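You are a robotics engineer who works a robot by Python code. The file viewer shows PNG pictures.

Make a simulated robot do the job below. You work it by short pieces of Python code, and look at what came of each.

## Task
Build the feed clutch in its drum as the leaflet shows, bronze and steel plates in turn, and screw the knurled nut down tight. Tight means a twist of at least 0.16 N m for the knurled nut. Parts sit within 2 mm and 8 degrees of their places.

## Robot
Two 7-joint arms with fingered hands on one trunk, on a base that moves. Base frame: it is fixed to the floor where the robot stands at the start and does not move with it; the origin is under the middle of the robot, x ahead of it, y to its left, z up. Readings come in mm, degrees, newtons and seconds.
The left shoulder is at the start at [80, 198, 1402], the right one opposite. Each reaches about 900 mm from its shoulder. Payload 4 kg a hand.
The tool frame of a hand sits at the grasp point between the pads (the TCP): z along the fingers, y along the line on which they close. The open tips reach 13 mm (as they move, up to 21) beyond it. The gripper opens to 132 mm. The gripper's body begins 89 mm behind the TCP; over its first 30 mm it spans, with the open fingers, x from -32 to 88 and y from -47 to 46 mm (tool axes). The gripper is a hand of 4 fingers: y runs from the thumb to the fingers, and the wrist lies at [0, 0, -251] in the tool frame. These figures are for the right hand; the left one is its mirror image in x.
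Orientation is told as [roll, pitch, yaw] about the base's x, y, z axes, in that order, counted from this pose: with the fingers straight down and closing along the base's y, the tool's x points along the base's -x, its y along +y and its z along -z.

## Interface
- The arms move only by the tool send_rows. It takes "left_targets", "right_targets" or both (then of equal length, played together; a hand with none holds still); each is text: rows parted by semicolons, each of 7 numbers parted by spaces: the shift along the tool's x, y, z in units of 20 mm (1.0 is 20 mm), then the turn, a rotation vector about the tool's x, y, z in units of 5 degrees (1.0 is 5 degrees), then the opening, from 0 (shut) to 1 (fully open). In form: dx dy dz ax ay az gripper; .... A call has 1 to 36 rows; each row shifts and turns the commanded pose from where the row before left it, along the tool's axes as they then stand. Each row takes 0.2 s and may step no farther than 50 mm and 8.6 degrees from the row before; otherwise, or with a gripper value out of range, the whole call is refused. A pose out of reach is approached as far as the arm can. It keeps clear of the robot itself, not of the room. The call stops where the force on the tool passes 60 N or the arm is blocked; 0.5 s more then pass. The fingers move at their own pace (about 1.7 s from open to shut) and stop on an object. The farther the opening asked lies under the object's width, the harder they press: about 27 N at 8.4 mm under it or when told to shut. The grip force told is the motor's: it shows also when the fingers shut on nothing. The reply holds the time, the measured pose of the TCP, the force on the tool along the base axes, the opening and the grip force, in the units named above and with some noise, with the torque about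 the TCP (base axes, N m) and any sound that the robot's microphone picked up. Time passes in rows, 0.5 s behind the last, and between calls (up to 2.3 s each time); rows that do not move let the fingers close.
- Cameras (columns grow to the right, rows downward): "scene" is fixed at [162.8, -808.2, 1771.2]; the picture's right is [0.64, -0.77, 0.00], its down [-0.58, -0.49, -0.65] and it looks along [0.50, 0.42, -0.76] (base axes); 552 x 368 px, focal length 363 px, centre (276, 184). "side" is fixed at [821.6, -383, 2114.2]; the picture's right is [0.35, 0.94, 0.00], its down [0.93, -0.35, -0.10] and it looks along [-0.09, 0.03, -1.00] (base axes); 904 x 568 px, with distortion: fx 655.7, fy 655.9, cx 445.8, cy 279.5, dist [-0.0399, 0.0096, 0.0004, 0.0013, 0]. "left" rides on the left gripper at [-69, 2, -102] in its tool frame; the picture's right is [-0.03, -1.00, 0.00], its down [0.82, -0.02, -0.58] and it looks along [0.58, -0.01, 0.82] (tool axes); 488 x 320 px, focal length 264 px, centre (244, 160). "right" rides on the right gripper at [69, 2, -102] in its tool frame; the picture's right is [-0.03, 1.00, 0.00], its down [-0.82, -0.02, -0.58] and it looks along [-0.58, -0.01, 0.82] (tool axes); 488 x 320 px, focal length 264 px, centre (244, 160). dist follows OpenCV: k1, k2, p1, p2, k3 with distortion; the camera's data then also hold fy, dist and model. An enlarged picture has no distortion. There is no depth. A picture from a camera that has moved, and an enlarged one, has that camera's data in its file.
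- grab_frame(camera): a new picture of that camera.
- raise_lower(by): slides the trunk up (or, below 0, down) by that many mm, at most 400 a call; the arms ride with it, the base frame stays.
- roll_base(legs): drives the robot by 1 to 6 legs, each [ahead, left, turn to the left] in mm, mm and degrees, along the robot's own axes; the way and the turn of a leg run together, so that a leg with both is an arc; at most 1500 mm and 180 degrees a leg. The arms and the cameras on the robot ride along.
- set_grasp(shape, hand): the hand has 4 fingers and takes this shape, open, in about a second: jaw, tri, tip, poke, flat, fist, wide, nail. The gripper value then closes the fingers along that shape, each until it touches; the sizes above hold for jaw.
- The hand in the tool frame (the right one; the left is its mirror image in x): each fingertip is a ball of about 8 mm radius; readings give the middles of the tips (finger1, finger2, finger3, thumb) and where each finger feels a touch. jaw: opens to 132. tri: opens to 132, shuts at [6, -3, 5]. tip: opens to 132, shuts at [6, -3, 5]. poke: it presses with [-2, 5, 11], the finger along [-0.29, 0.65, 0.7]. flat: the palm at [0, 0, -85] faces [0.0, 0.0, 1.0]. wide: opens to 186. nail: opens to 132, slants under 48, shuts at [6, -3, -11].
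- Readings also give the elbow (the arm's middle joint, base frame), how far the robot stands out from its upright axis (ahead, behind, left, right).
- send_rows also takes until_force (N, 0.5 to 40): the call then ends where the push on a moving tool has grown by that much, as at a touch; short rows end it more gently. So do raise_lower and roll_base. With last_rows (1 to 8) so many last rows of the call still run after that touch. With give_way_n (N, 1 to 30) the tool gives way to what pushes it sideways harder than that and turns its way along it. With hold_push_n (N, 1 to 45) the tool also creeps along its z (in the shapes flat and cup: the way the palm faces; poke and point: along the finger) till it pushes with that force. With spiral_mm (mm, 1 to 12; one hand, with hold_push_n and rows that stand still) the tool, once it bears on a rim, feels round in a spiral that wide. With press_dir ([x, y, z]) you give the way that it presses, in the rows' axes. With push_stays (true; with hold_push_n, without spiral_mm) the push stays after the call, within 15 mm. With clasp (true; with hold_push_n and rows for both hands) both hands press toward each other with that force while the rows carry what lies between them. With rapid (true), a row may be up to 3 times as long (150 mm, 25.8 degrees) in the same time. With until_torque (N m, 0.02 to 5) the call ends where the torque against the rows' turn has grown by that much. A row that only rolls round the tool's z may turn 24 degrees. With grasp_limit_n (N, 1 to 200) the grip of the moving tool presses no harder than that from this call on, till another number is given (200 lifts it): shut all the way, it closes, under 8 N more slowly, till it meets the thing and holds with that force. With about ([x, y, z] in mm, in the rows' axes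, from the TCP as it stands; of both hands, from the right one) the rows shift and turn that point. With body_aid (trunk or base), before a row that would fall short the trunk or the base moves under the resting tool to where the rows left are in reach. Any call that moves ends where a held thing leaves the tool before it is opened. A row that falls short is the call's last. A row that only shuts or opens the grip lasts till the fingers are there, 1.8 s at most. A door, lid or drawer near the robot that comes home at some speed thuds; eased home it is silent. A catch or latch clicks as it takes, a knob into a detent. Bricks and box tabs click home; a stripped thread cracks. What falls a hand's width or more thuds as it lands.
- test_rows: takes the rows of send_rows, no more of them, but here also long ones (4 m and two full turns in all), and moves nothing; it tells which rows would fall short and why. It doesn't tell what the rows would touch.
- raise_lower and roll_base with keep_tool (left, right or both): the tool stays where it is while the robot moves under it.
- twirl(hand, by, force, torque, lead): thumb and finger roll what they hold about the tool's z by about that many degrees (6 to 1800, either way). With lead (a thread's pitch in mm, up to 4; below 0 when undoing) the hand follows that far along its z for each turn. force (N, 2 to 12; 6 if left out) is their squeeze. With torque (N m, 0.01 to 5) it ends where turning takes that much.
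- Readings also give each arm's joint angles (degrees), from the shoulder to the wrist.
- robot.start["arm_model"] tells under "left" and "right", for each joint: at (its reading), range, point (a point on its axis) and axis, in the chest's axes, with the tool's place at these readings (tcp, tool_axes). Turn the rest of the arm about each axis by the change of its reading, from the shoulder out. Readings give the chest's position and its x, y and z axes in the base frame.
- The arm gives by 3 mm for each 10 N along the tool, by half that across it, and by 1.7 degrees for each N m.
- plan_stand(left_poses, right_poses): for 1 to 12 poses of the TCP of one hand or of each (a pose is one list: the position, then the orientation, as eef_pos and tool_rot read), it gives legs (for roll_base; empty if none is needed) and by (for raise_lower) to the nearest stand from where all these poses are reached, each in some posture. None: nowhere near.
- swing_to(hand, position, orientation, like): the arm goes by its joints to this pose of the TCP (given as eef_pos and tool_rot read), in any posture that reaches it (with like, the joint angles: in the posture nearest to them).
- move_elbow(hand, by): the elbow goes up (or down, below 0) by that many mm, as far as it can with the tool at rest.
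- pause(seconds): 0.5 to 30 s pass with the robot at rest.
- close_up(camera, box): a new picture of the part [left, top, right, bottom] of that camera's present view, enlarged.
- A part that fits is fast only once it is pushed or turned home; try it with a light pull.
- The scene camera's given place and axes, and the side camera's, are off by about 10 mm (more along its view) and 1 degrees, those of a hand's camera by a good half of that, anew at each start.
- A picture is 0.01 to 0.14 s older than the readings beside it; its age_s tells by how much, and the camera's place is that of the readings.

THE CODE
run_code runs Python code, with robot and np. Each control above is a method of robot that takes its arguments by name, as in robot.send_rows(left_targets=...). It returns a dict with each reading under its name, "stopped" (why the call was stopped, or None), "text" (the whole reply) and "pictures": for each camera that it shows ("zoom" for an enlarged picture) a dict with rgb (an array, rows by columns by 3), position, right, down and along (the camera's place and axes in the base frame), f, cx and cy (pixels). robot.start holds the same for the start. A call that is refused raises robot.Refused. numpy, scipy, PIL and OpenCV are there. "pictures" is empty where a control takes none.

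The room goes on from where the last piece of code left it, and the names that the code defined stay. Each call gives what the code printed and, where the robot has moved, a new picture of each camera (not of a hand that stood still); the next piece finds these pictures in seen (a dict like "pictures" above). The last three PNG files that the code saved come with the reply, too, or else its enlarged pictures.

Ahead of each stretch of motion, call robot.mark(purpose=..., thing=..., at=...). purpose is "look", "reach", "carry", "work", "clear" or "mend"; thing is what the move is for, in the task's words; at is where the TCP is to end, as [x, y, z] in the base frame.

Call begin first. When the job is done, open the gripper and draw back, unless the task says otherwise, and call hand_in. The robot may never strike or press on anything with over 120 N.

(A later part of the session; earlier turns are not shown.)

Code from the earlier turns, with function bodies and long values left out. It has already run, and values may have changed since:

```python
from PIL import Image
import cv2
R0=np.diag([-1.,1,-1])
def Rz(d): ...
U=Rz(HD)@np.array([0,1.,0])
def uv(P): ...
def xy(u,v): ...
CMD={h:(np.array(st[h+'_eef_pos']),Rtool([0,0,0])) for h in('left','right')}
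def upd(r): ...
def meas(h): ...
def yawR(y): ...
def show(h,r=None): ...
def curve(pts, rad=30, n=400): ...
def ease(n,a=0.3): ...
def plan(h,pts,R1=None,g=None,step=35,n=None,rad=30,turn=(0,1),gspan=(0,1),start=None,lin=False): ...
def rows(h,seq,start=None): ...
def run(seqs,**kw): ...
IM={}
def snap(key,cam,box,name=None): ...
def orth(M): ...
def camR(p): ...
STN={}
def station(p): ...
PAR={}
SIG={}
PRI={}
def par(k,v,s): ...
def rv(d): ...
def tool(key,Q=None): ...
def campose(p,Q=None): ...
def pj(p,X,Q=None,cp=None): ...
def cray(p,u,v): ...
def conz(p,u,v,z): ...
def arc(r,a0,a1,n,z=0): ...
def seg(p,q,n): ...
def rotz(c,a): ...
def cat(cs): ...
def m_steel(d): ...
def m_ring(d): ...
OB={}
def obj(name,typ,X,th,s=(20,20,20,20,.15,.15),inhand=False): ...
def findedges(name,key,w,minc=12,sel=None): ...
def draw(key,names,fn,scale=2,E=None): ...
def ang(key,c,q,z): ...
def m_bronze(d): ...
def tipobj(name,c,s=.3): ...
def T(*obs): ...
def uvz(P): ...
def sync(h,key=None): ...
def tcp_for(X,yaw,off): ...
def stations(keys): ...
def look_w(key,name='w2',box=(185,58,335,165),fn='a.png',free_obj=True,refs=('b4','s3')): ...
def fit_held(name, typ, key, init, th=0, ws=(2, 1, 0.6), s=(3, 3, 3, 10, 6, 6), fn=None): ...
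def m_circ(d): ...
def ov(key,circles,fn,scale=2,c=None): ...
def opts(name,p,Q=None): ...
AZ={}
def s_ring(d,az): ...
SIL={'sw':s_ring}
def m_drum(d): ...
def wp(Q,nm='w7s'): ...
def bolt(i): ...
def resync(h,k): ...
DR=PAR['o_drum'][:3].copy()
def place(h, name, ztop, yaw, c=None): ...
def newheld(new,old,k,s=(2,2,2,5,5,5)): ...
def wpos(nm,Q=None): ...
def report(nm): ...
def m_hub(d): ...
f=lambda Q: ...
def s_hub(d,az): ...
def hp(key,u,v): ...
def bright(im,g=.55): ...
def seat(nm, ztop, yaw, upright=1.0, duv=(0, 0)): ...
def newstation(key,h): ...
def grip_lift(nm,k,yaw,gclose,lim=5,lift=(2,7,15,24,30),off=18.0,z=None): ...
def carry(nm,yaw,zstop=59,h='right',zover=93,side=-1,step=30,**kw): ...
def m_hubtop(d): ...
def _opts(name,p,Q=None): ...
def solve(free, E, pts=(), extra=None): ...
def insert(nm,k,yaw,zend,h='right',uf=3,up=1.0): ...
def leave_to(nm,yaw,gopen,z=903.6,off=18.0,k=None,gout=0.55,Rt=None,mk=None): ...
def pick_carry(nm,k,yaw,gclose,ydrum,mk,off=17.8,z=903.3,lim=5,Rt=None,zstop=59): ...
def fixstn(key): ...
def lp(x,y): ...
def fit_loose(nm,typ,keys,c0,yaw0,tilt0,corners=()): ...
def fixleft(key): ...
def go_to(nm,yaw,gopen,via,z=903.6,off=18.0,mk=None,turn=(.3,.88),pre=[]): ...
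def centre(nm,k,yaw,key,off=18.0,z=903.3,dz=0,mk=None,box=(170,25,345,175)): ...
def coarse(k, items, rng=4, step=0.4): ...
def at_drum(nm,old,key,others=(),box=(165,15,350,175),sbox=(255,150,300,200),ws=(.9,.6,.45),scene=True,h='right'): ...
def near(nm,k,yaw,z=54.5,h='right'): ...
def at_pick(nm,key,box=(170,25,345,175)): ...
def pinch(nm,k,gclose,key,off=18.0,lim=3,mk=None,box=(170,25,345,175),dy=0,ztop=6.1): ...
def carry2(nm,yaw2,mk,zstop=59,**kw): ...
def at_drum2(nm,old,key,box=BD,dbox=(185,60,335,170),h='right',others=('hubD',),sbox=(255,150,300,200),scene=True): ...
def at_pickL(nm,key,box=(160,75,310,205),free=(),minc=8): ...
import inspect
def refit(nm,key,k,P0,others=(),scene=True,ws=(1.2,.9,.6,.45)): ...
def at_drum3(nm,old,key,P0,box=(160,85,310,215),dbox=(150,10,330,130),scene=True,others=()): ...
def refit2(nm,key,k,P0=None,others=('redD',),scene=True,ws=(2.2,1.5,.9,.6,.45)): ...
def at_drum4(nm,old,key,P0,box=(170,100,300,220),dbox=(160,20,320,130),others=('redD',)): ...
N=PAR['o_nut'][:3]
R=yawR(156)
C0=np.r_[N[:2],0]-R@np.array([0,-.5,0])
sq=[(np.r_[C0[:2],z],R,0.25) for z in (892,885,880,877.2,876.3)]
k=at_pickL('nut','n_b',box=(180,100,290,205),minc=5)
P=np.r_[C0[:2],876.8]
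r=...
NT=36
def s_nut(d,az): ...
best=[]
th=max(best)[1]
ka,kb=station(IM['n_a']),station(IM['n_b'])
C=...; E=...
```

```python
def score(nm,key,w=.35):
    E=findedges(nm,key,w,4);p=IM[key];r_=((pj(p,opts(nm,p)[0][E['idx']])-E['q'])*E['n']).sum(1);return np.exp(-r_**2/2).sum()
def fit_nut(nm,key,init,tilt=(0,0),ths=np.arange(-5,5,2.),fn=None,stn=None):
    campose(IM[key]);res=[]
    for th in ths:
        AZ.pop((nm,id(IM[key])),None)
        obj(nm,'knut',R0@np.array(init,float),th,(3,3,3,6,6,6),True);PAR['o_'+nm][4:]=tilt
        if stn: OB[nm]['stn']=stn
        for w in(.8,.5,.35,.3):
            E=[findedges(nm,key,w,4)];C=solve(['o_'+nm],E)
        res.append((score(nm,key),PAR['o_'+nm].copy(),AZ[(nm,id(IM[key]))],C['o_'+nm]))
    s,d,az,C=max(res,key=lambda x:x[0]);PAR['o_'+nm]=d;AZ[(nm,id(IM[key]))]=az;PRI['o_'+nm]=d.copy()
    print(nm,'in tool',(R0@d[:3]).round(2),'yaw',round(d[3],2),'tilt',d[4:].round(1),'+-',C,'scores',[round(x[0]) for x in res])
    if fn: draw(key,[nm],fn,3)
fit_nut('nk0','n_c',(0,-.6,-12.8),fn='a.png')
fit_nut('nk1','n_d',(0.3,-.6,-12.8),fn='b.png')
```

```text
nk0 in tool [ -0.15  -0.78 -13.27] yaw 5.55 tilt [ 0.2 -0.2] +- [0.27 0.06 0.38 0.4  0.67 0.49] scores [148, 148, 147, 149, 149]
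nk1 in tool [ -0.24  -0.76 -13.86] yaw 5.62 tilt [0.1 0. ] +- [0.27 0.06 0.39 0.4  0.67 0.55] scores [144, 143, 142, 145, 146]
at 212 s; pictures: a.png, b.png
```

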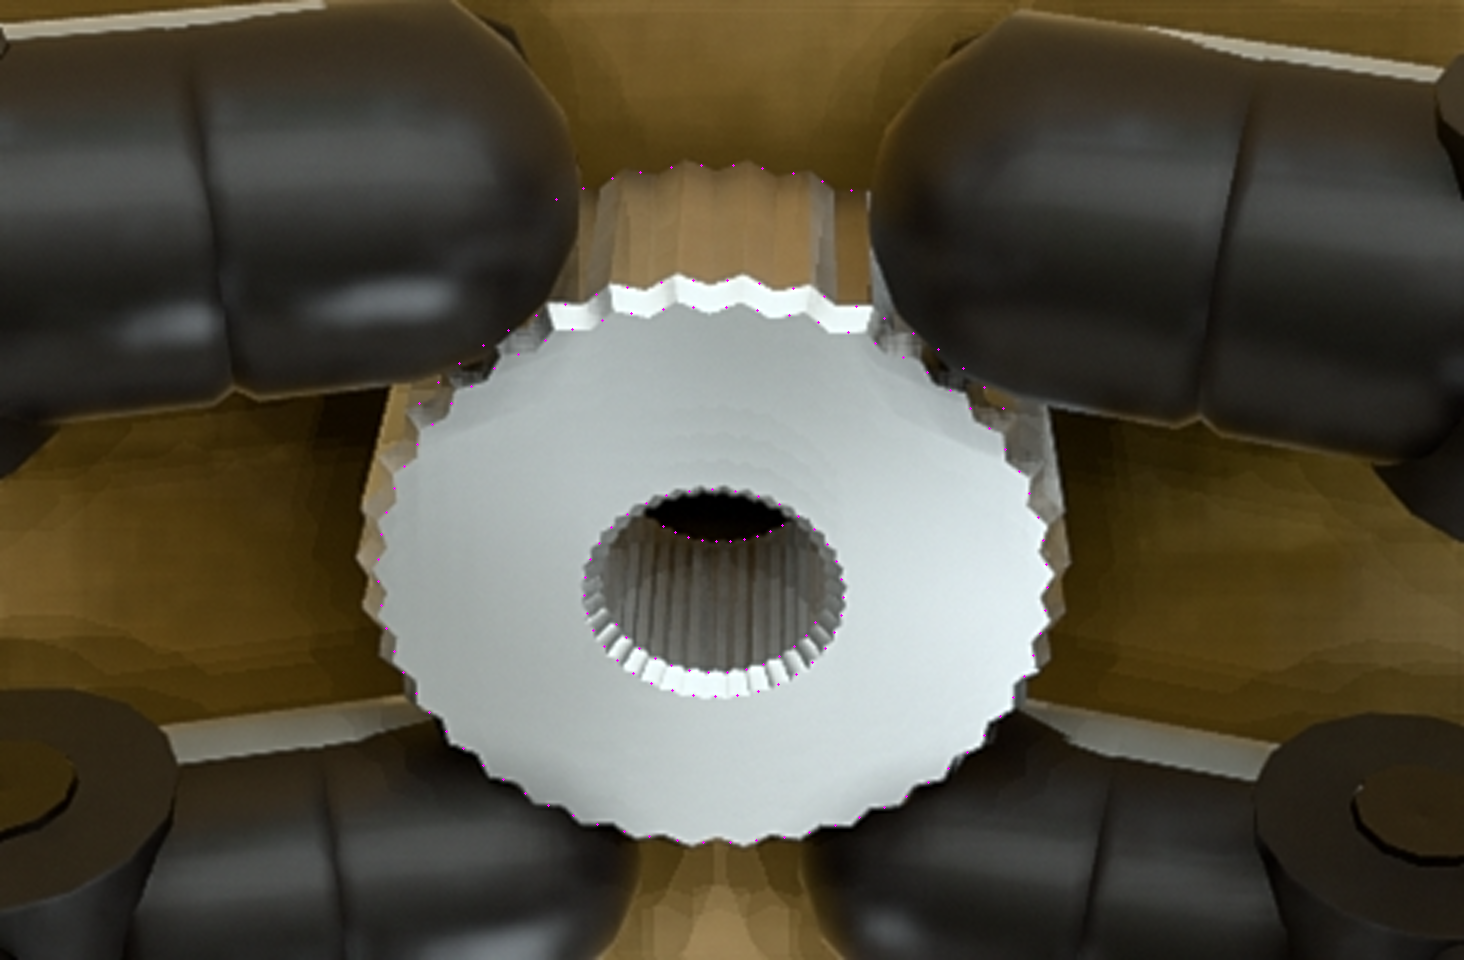

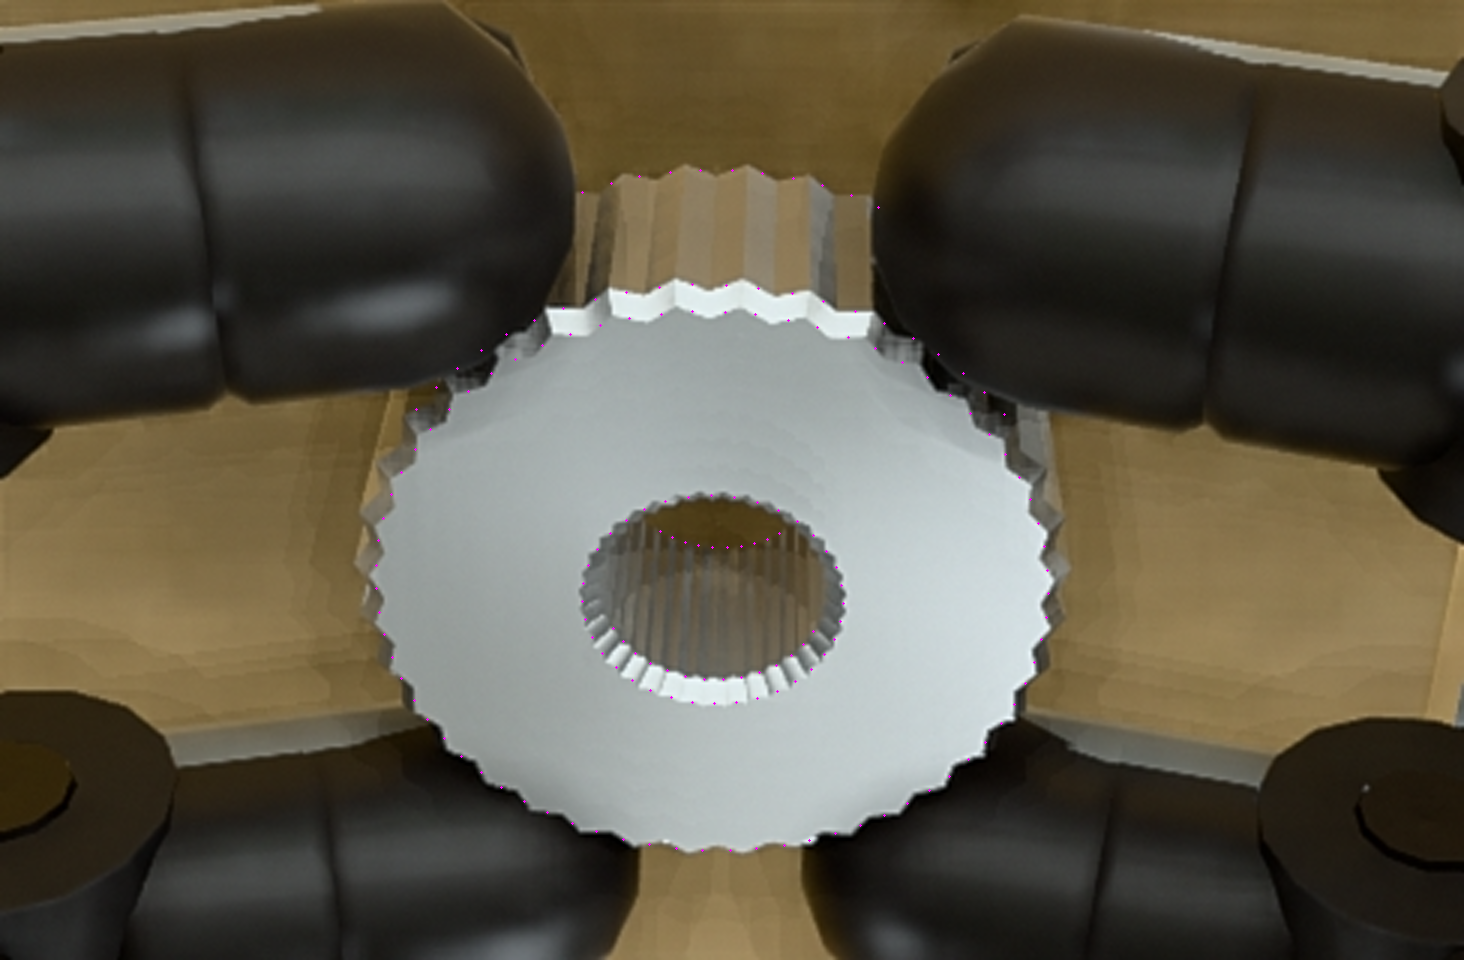

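```python
resync('left',newstation('n_d','left'))
d=PAR['o_nk1'];Rh=yawR(236);Ph=DR+[0,0,95.5]-Rh@(R0@d[:3])
pts=[np.r_[xy(490,905),975],np.r_[xy(220,812),1008],np.r_[Ph[:2]+70*U[:2],Ph[2]+5],Ph]
sq=plan('left',pts,Rh,step=44,rad=60,turn=(.05,.85))
t=robot.test_rows(left_targets=rows('left',sq))['text'];print(len(sq),t)
print([np.round(uvz(s[0])).tolist() for s in sq])
assert 'every row is in reach' in t
robot.mark(purpose='carry',thing='knurled nut',at=list(Ph))
r=run({'left':sq})
print(r['text'])
snap('n_e','left',(180,100,290,205));k=newstation('n_e','left');snap('n_es','scene',(260,152,296,184),'b.png');snap('n_ed','left',(160,10,320,130),'a.png');snap('n_et','side',(418,262,462,300),'c.png')
```

```text
21 every row is in reach
left fingertips at the last pose, as now bent (base frame): [[724.0, -392.0, 1018.0], [742.0, -361.0, 1018.0], [722.0, -348.0, 1018.0], [700.0, -377.0, 1018.0]]
[[531.0, 926.0, 902.0], [525.0, 923.0, 914.0], [515.0, 918.0, 930.0], [499.0, 910.0, 951.0], [474.0, 900.0, 970.0], [438.0, 887.0, 981.0], [399.0, 874.0, 986.0], [359.0, 860.0, 991.0], [320.0, 846.0, 996.0], [280.0, 833.0, 1001.0], [240.0, 821.0, 1005.0], [199.0, 814.0, 1008.0], [157.0, 811.0, 1009.0], [115.0, 810.0, 1009.0], [73.0, 810.0, 1010.0], [33.0, 809.0, 1010.0], [-0.0, 809.0, 1009.0], [-27.0, 808.0, 1008.0], [-47.0, 808.0, 1007.0], [-60.0, 808.0, 1006.0], [-67.0, 808.0, 1005.0]]
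left t 217.6 stop None pos [722.7, -370.0, 1007.5] rot [0.1, -0.1, -124.0] F [-0.2, 0.0, -0.8] M [-0.03, -0.01, -0.02] w 10.2 g 5.8
   tips [[-18.2, 12.7, -10.7], [17.6, 10.3, -10.7], [18.3, -13.2, -11.3], [-18.7, -15.0, -11.5]] q [-48.3, -4.5, 49.4, 73.4, 105.7, 163.8, 142.6] {'left_touch': [[-14.6, 7.2, -5.9], [12.7, 7.0, -8.8], [14.7, -7.7, -4.5], [-13.9, -9.5, -7.4]]}
   err [ 0.2 -1.2  2.1]
t: 217.6
left_eef_pos: [722.7, -370.0, 1007.5]
left_tool_rot: [0.1, -0.1, -124.0]
left_contact_force: [-0.2, 0.0, -0.8]
left_moment: [-0.03, -0.01, -0.02]
left_gripper_width: 10.2
left_grasp_force: 5.8
left_shape: nail
left_fingertips: [[-18.2, 12.7, -10.7], [17.6, 10.3, -10.7], [18.3, -13.2, -11.3], [-18.7, -15.0, -11.5]]
left_touch: [[-14.6, 7.2, -5.9], [12.7, 7.0, -8.8], [14.7, -7.7, -4.5], [-13.9, -9.5, -7.4]]
left_joint angles: [-48.3, -4.5, 49.4, 73.4, 105.7, 163.8, 142.6]
left_elbow: [627.8, -99.0, 1145.2]
right_eef_pos: [576.0, -664.2, 994.4]
right_tool_rot: [-0.1, 0.0, 67.3]
right_contact_force: [0.9, 0.0, 0.1]
right_moment: [-0.06, 0.0, -0.01]
right_gripper_width: 72.4
right_grasp_force: 0.0
right_shape: tip
right_fingertips: [[17.8, 43.1, 4.9], [-18.1, 44.4, 4.7], [-18.2, -43.4, 5.7], [18.1, -43.2, 5.1]]
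right_joint angles: [43.9, -29.6, 72.0, 70.4, 120.0, 147.8, -103.7]
right_elbow: [457.3, -392.9, 1163.2]
left joints allow a turn about the tool's z of: [340.0, -30.0]
trunk travel left (down, up): [-817.0, 23.0]
robot x, y, heading: [434.1, -127.4, -22.5]
stands out: [428.0, 275.0, 292.0, 538.0]
chest position: [435.5, -127.7, 1407.9]
chest axes: [[0.9241, -0.3821, -0.0013], [0.3822, 0.9241, 0.0013], [0.0007, -0.0017, 1.0]]
at 218 s; pictures: scene, left, side, b.png, a.png, c.png
```

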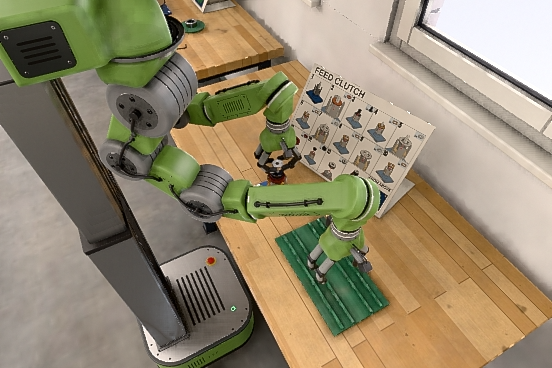

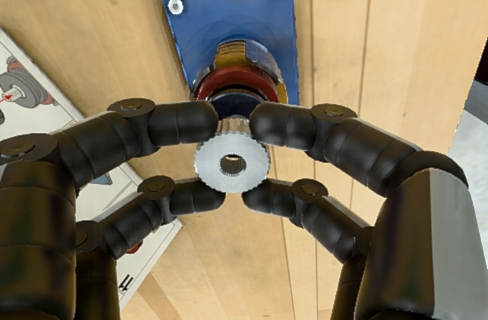

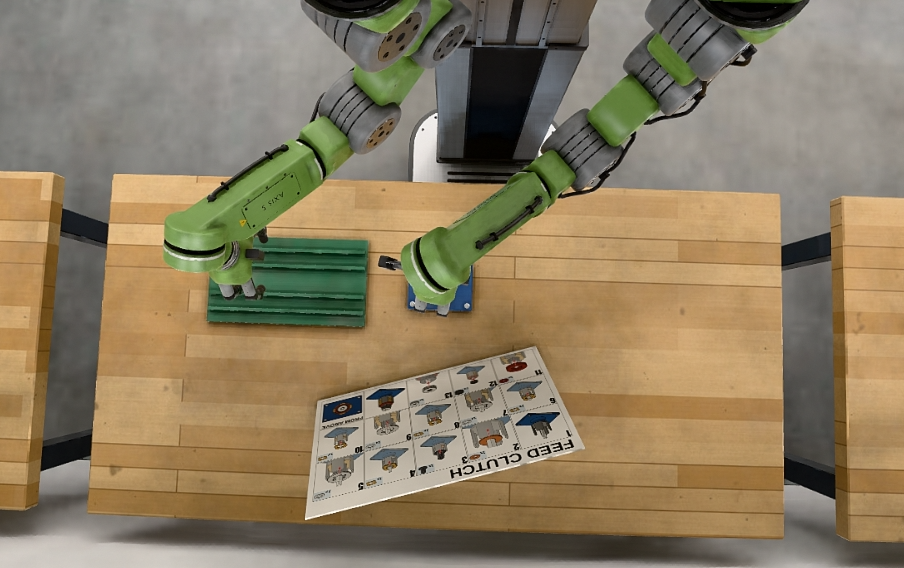

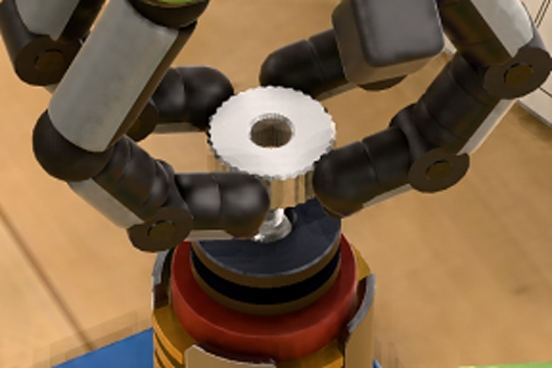

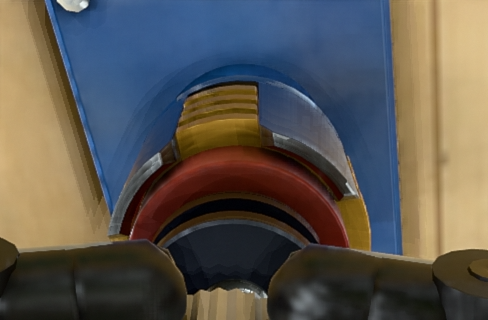

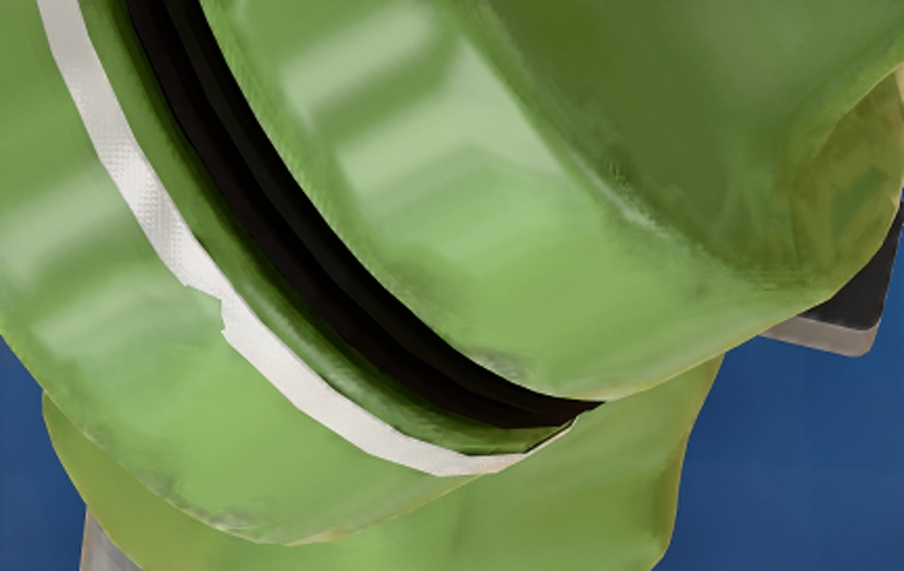

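```python
def nut_at(nm,key,k,init,P0=None,ws=(2,1.4,.9,.6,.45),others=('redD','springD'),ths=None,show_=True):
    SIG[k][:3]=1.5
    if P0 is not None: PAR[k][:3]=np.array(P0)-STN[k][0]
    fit_nut(nm,key,init,stn=k,ths=np.arange(-5,5,2.5) if ths is None else ths)
    for w in ws:
        E=[findedges(nm,key,.3,4),findedges('drum',key+'d',w*.7,8)]+[findedges(o,key+'d',w*.7,6) for o in others]
        if w<1.5: E.append(findedges(nm,key+'s',w*.7,8))
        C=solve([k,'o_'+nm],E)
    report(nm);print('tool',tool(k)[0],'+-',C[k][:3],C['o_'+nm])
    if show_:
        Image.fromarray(bright(np.hstack([draw(key+'d',['drum',*others],None),cv2.resize(draw(key+'s',[nm,'drum',*others],None),(960,640))]),.7)).save('a.png')
        draw(key,[nm],'b.png')
nut_at('nk2','n_e',k,(-.2,-.8,-13.6))
```

```text
nk2 in tool [ -0.16  -0.51 -13.63] yaw -6.08 tilt [0.2 0.3] +- [0.27 0.06 0.38 0.4  0.7  0.52] scores [134, 135, 119, 135]
nk2 in tool [ -0.15  -0.51 -13.59] vs drum u,v,z [-1.41  1.14 97.35] yaw vs drum -107.31 tilt u,v [-0.3 -0.5]
tool [ 722.72 -370.48 1007.54] +- [0.12 0.11 0.24] [0.23 0.06 0.33 0.33 0.51 0.36]
at 218 s; pictures: a.png, b.png
```

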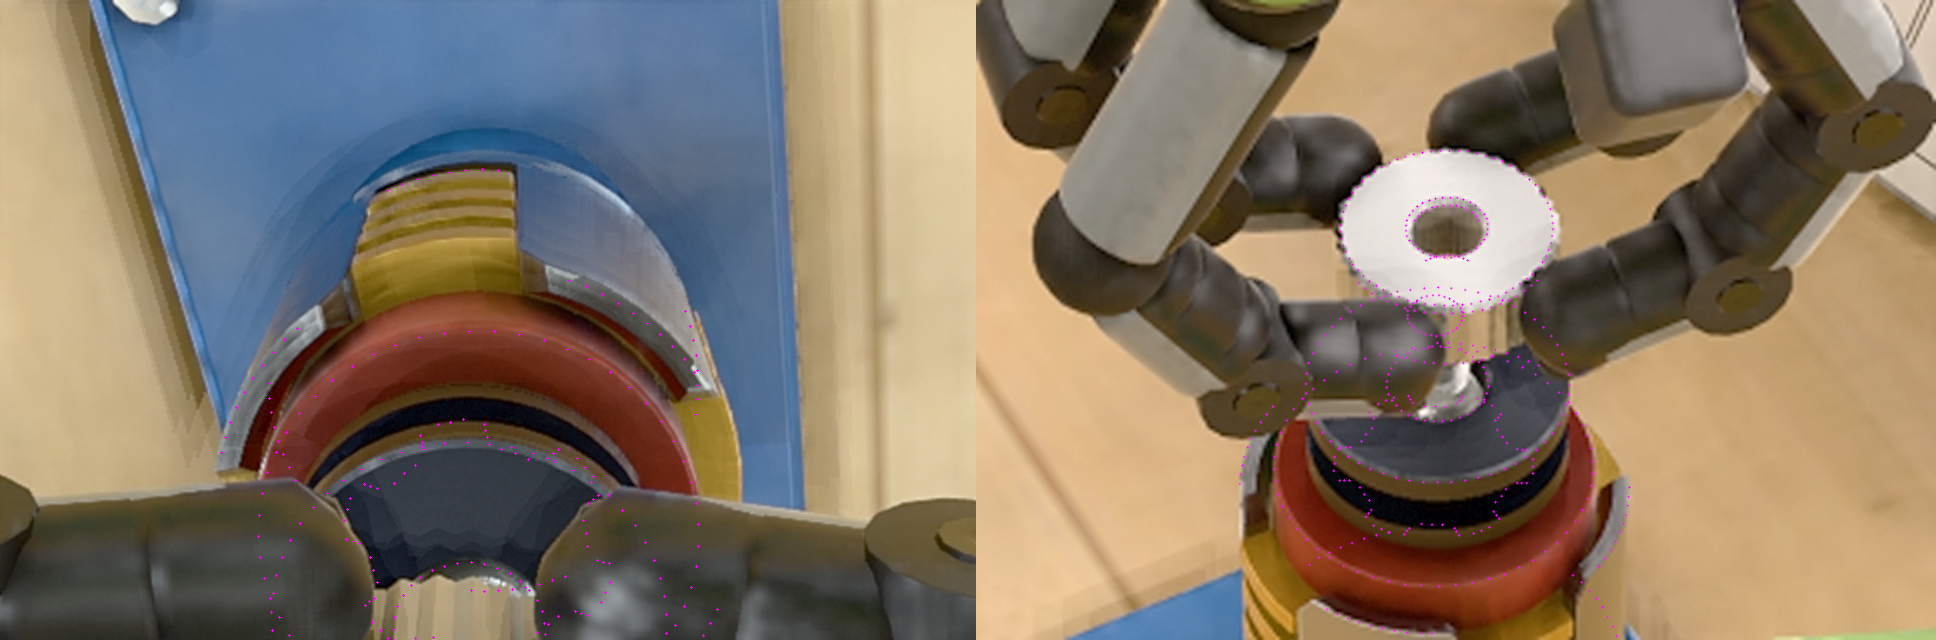

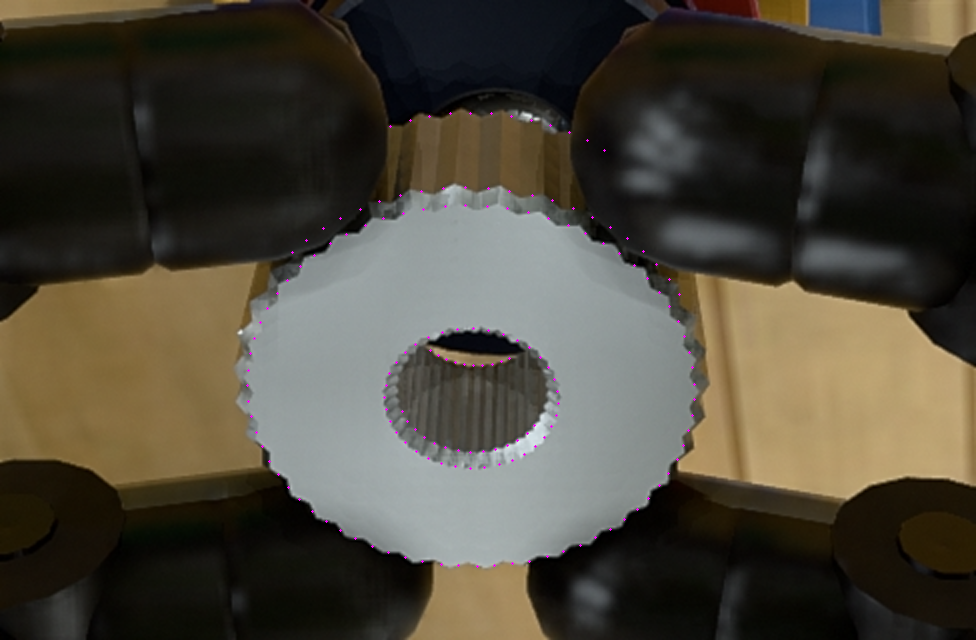

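```python
resync('left',k)
X,Rm=wpos('nk2');yn=np.degrees(np.arctan2(Rm[1,0],Rm[0,0]))
sq=[(*seat('nk2',z,yn,upright=.6),0.0) for z in (95.5,93.3,91.7,90.3,89,87.7,86.4,85,83.6,82.2)]
robot.mark(purpose='carry',thing='knurled nut',at=list(sq[-1][0]))
r=run({'left':sq},until_force=2.5)
def nsnap(key):
    snap(key,'left',(180,100,290,205));k=newstation(key,'left');snap(key+'s','scene',(260,152,296,184));snap(key+'d','left',(160,10,320,130));return k
k=nsnap('n_f')
nut_at('nk3','n_f',k,(-.2,-.6,-13.6),P0=np.r_[sq[-1][0][:2],meas('left')[0][2]-.7])
```

```text
left t 219.2 stop stopped in row 6 (left hand): the force on the tool changed by as much as was asked; the commanded pose now lies on the row's line, as far along as the tool got pos [723.0, -369.3, 1001.4] rot [-0.1, -0.4, -124.0] F [-1.3, -1.9, -1.7] M [-0.01, -0.01, -0.02] w 10.2 g 6.5
   tips [[-18.2, 12.7, -10.7], [17.6, 10.3, -10.7], [18.3, -13.2, -11.3], [-18.7, -15.0, -11.5]] q [-48.0, -4.4, 47.2, 74.7, 109.3, 160.7, 145.4] {'left_touch': [[-14.0, 7.3, -4.7], [13.0, 7.0, -8.8], [14.8, -6.7, -4.9], [-13.1, -11.0, -7.3]]}
   err [ 0.9 -0.6  9. ]
nk3 in tool [ -0.18  -0.61 -13.77] yaw 3.57 tilt [ 0.3 -0. ] +- [0.27 0.06 0.39 0.41 0.68 0.5 ] scores [139, 138, 140, 139]
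nk3 in tool [ -0.17  -0.6  -13.74] vs drum u,v,z [ 0.27 -0.22 91.7 ] yaw vs drum -97.48 tilt u,v [ 0.4 -0. ]
tool [ 722.11 -368.49 1001.74] +- [0.12 0.13 0.3 ] [0.25 0.06 0.35 0.38 0.62 0.44]
at 219 s; pictures: scene, left, side, a.png, b.png
```

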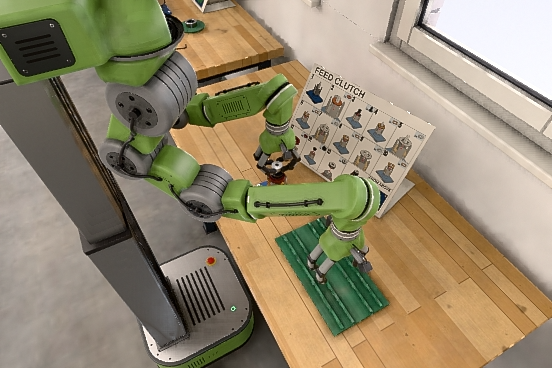

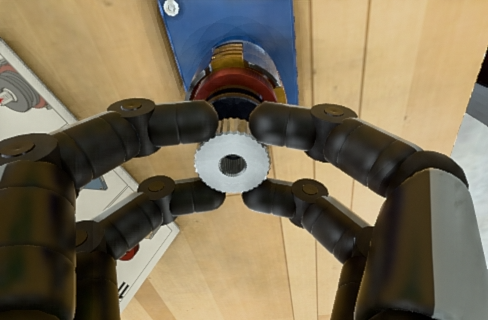

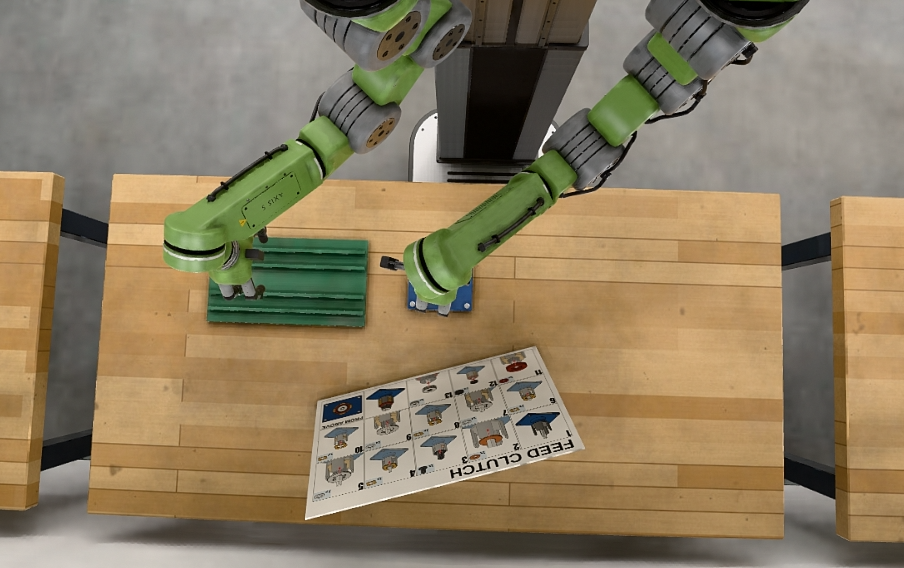

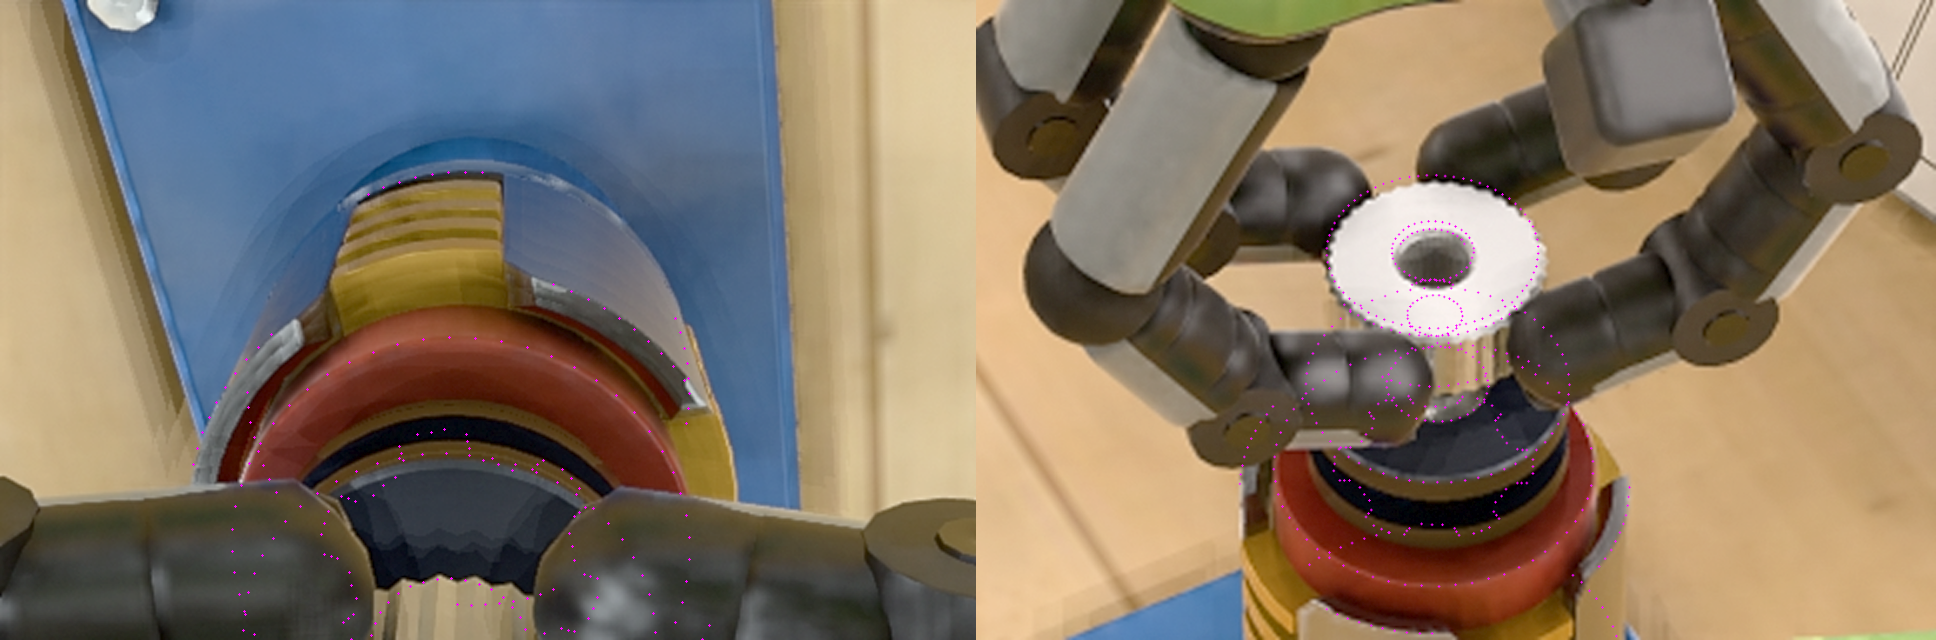

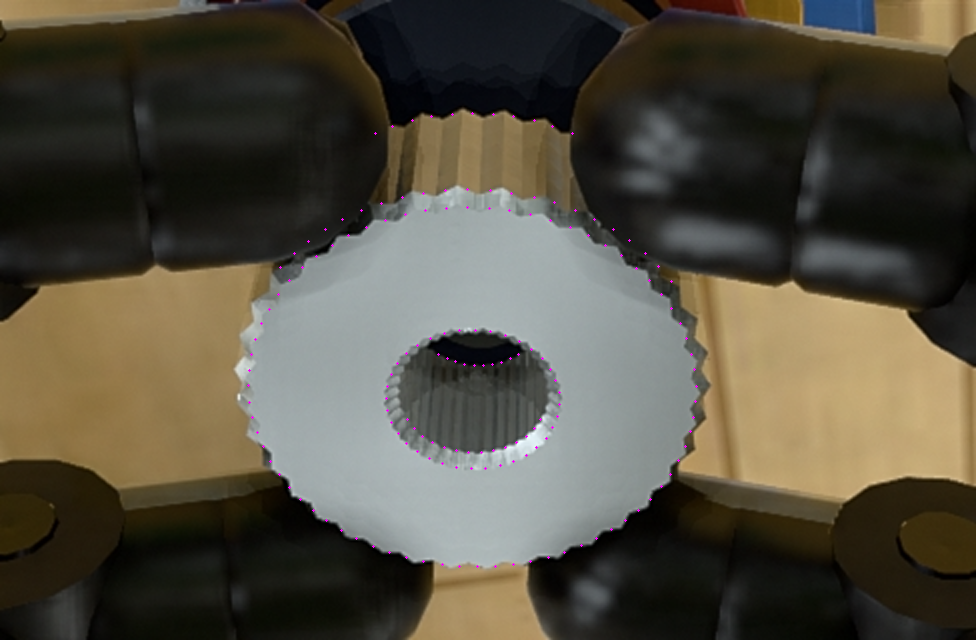

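```python
nut_at('nk3','n_f',k,(-.2,-.6,-13.6),P0=tool(k)[0]-[0,0,1.6],ws=(1.4,1.,.7,.5,.45))
```

```text
nk3 in tool [ -0.18  -0.61 -13.77] yaw 3.57 tilt [ 0.3 -0. ] +- [0.27 0.06 0.39 0.41 0.68 0.5 ] scores [139, 138, 140, 139]
nk3 in tool [ -0.12  -0.61 -13.67] vs drum u,v,z [-0.28 -0.06 90.48] yaw vs drum -97.52 tilt u,v [ 0.4 -0.2]
tool [ 722.04 -369.1  1000.58] +- [0.12 0.12 0.25] [0.23 0.06 0.33 0.32 0.49 0.35]
at 219 s; pictures: a.png, b.png
```

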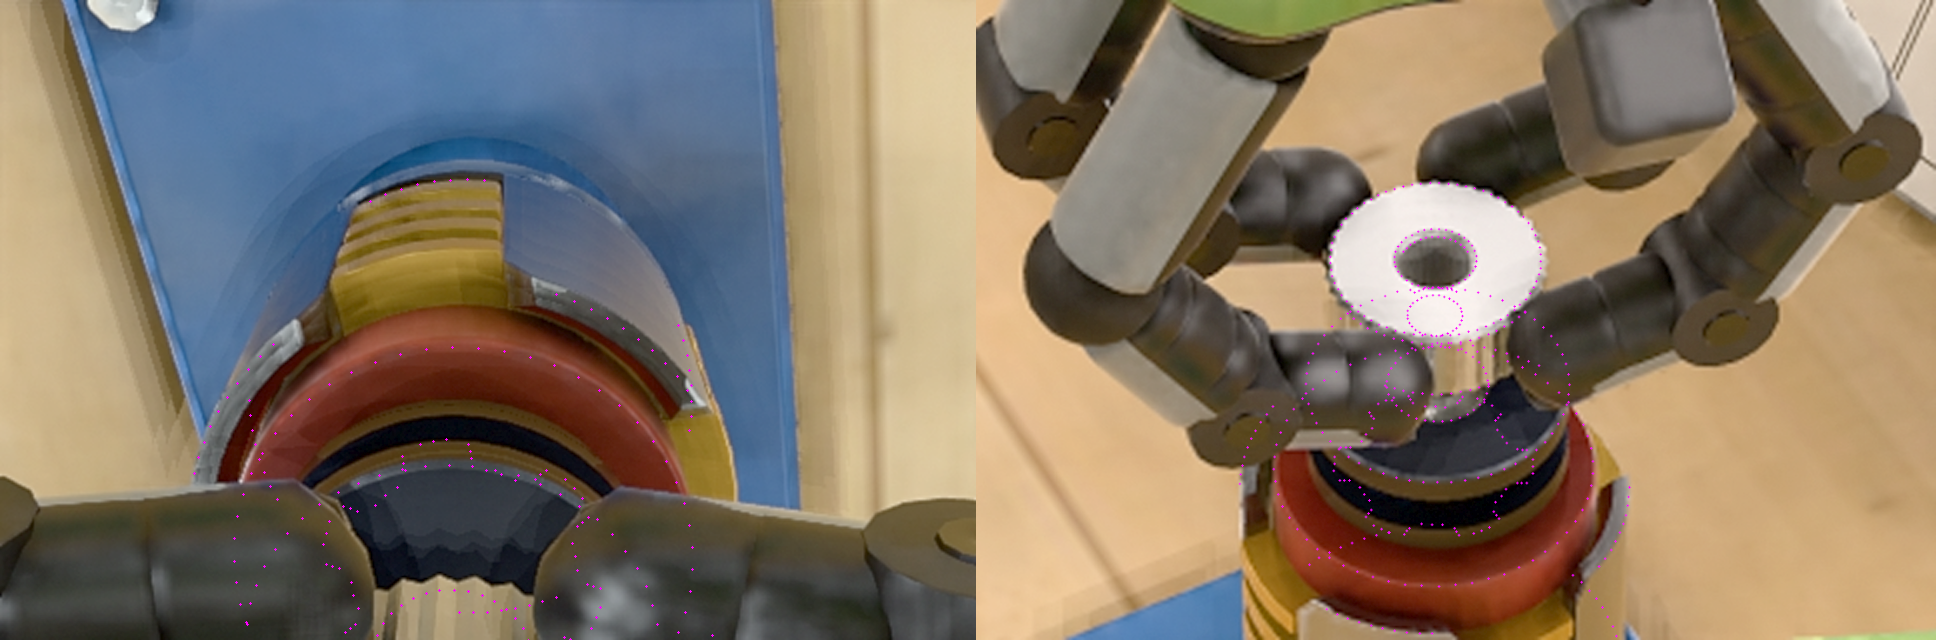

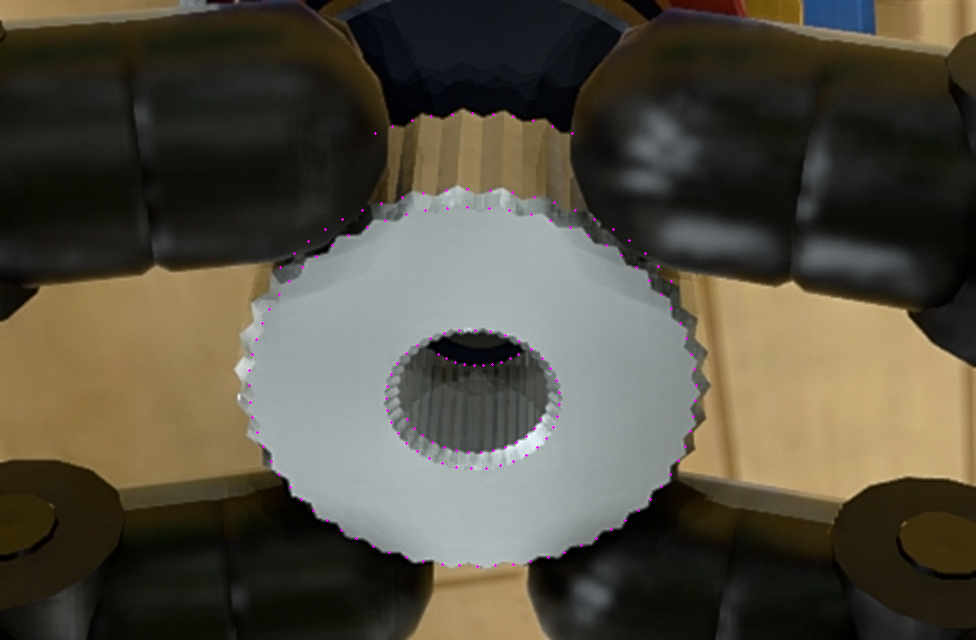

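```python
resync('left',k)
def rollrows(degs,g): return '; '.join('0 0 0 0 0 %.4f %.3f'%(d/5,g) for d in degs)
robot.mark(purpose='work',thing='knurled nut',at=list(CMD['left'][0]))
rw=rollrows([0,6,12,15,15,15,15,15,15,15,15,12],0)
try:
    r=upd(robot.send_rows(left_targets=rw,hold_push_n=3,about=[-.15,-.6,0],until_torque=0.2,grasp_limit_n=7.5))
except robot.Refused as e:
    print('refused',e);r=None
if r:
    print(r['text'][:900]);CMD['left']=meas('left')
    k=nsnap('n_g');nut_at('nk4','n_g',k,(-.2,-.6,-13.6),P0=np.r_[DR[:2]-(meas('left')[1]@np.array([-.15,-.6,0]))[:2],meas('left')[0][2]-1])
```

```text
t: 222.2
left_eef_pos: [720.8, -368.9, 995.3]
left_tool_rot: [0.3, 0.1, 86.0]
left_contact_force: [-2.5, -6.3, 0.4]
left_moment: [0.09, -0.02, 0.06]
left_gripper_width: 10.3
left_grasp_force: 7.4
left_shape: nail
left_fingertips: [[-18.2, 12.7, -10.7], [17.6, 10.3, -10.7], [18.0, -12.4, -11.7], [-18.1, -13.0, -10.9]]
left_touch: [[-13.7, 8.5, -4.1], [13.5, 5.9, -7.7], [13.9, -7.3, -5.2], [-14.3, -8.3, -8.0]]
left_joint angles: [-48.1, -14.9, 70.0, 53.9, 126.7, 139.7, 12.9]
left_elbow: [622.5, -83.5, 1182.1]
right_eef_pos: [575.7, -664.7, 994.1]
right_tool_rot: [-0.1, 0.0, 67.3]
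right_contact_force: [-0.4, -0.4, 0.1]
right_moment: [0.0, -0.03, -0.03]
right_gripper_width: 72.4
right_grasp_force: 0.0
right_shape: tip
right_fingertips: [[17.8, 43.1, 4.9], [-18.1, 44.4, 4.7], [-18.2, -43.4, 5.7], [18.1, -43.2, 5.1]]
right_joint angles: [43.8, -29.4, 71.3, 70.7, 120.4, 147.3, -103.2]
right_elb
nk4 in tool [ -0.01  -0.08 -13.87] yaw 3.15 tilt [-0.4 -0.3] +- [0.28 0.06 0.39 0.41 0.68 0.54] scores [140, 140, 137, 142]
nk4 in tool [  0.19  -0.09 -13.6 ] vs drum u,v,z [-0.26 -0.2  83.52] yaw vs drum 112.04 tilt u,v [ 0.  -0.2]
tool [ 721.28 -368.55  993.69] +- [0.1  0.14 0.37] [0.2  0.06 0.28 0.32 0.47 0.42]
at 222 s; pictures: scene, left, side, a.png, b.png
```

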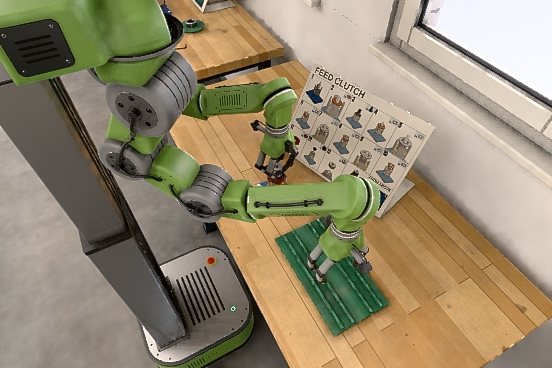

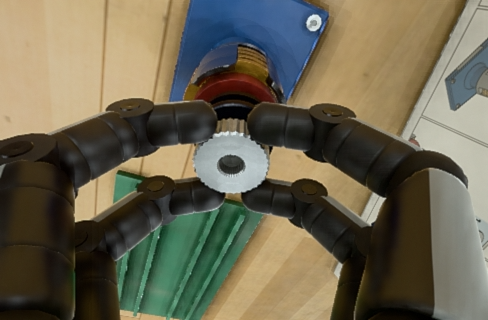

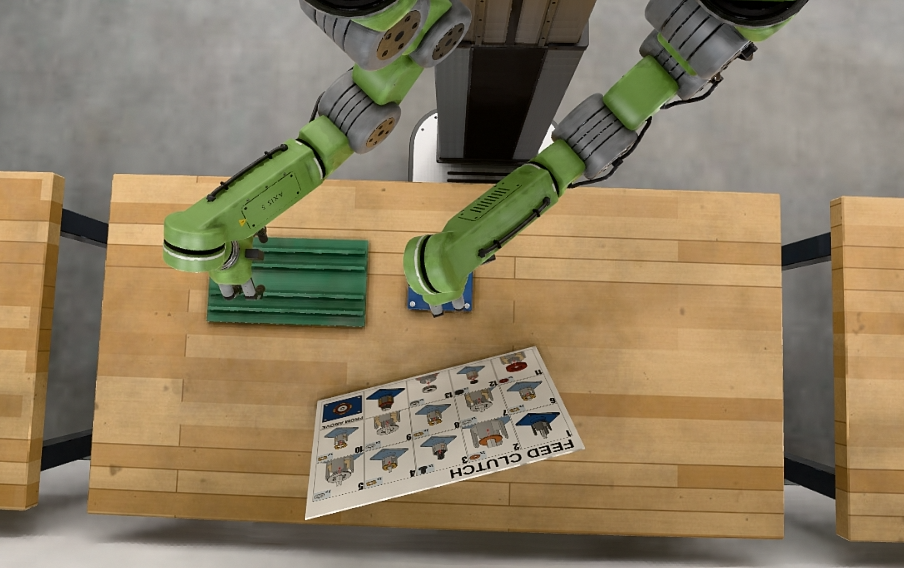

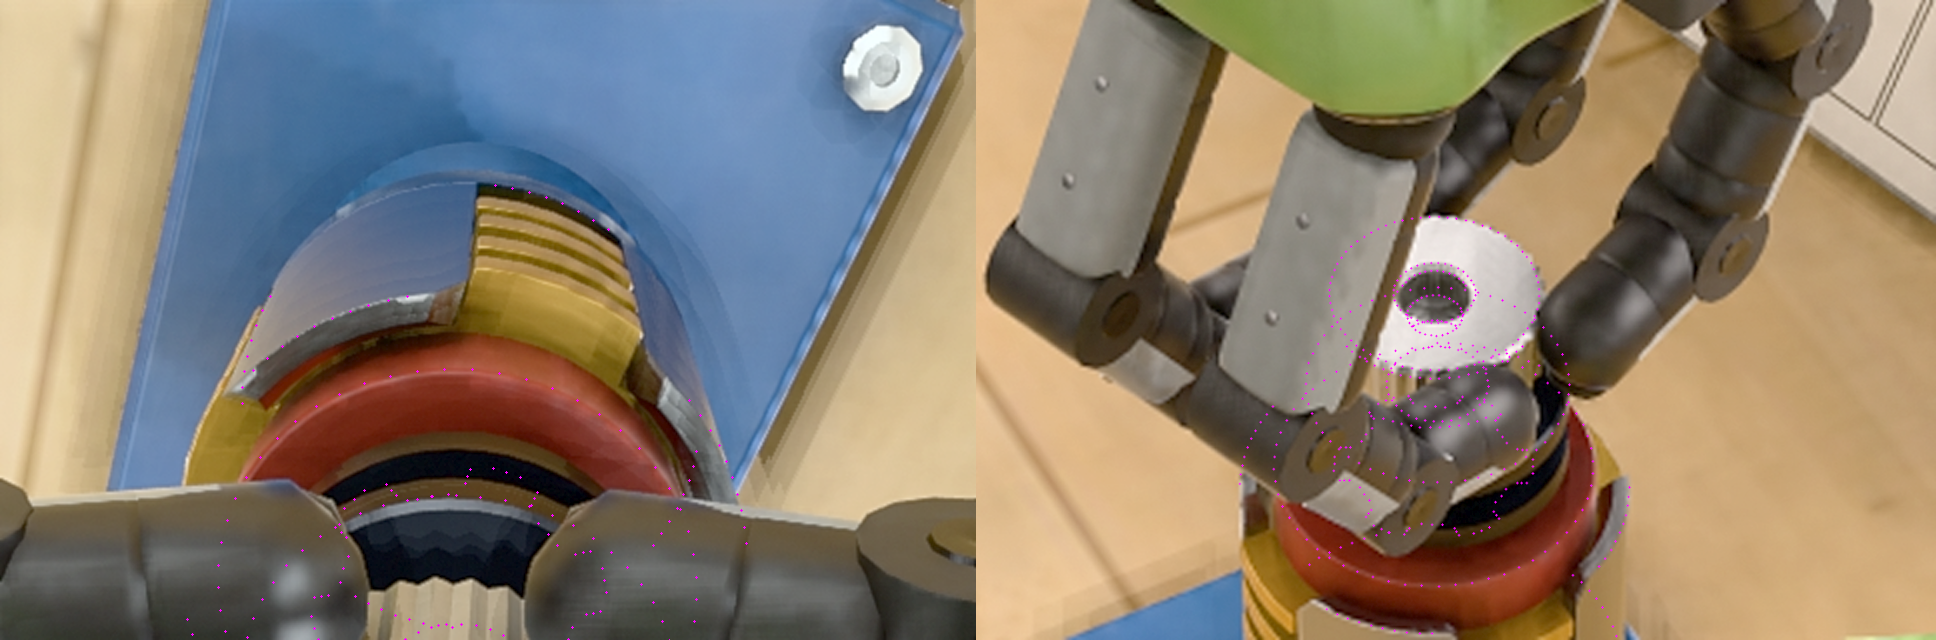

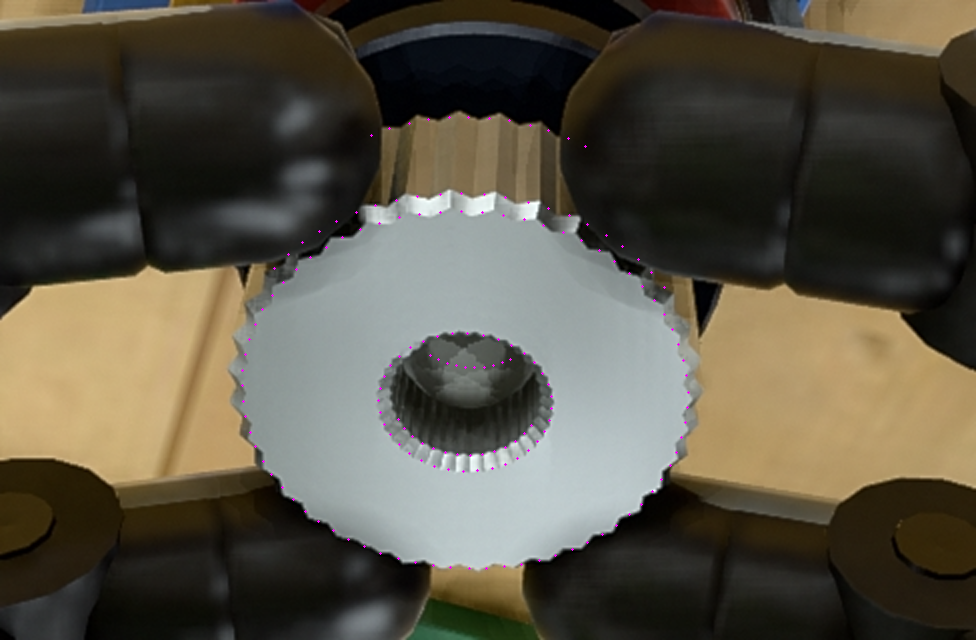

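```python
R=meas('left')[1]
dl=R.T@np.array([-.35,-.9,0])/20
rw='%.4f %.4f 0 0 0 1.2 0; '%(dl[0],dl[1])+rollrows([15,18,20,20,20,20,20,18,10],0)
r=upd(robot.send_rows(left_targets=rw,hold_push_n=3,until_torque=0.2))
print(r['text'][:620]);print(r['stopped'],[l for l in r['text'].split('\n') if 'allow' in l or 'sound' in l]);CMD['left']=meas('left')
k=nsnap('n_h');nut_at('nk5','n_h',k,(0,-.2,-13.6),P0=np.r_[DR[:2],992.8],ws=(1.4,1.,.7,.5,.45))
```

```text
t: 224.7
left_eef_pos: [721.5, -369.0, 992.9]
left_tool_rot: [-0.1, -0.1, -81.0]
left_contact_force: [0.6, 2.3, 1.4]
left_moment: [-0.03, -0.01, 0.05]
left_gripper_width: 10.3
left_grasp_force: 7.2
left_shape: nail
left_fingertips: [[-17.9, 13.4, -12.4], [17.6, 10.3, -10.7], [17.8, -13.5, -12.0], [-18.4, -13.7, -11.5]]
left_touch: [[-13.9, 7.2, -4.6], [14.1, 6.5, -7.3], [14.2, -7.1, -5.7], [-14.0, -8.9, -6.7]]
left_joint angles: [-48.2, -21.4, 91.4, 29.5, 137.3, 123.5, -143.3]
left_elbow: [620.2, -78.8, 1229.1]
right_eef_pos: [576.1, -664.1, 994.5]
right_tool_rot: [-0.1, 0.1, 67.3]
right_contact_force: [-0.7, -0.
None ["left joints allow a turn about the tool's z of: [30.0, -340.0]"]
nk5 in tool [ -0.07  -0.54 -14.1 ] yaw 3.13 tilt [ 0.1 -0. ] +- [0.29 0.06 0.4  0.41 0.7  0.57] scores [130, 70, 131, 133]
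nk5 in tool [ -0.17  -0.54 -14.23] vs drum u,v,z [-0.63 -0.27 83.29] yaw vs drum -55.12 tilt u,v [ 0.2 -0.1]
tool [ 721.68 -368.83  992.84] +- [0.1  0.15 0.35] [0.19 0.06 0.28 0.37 0.61 0.5 ]
at 225 s; pictures: scene, left, side, a.png, b.png
```

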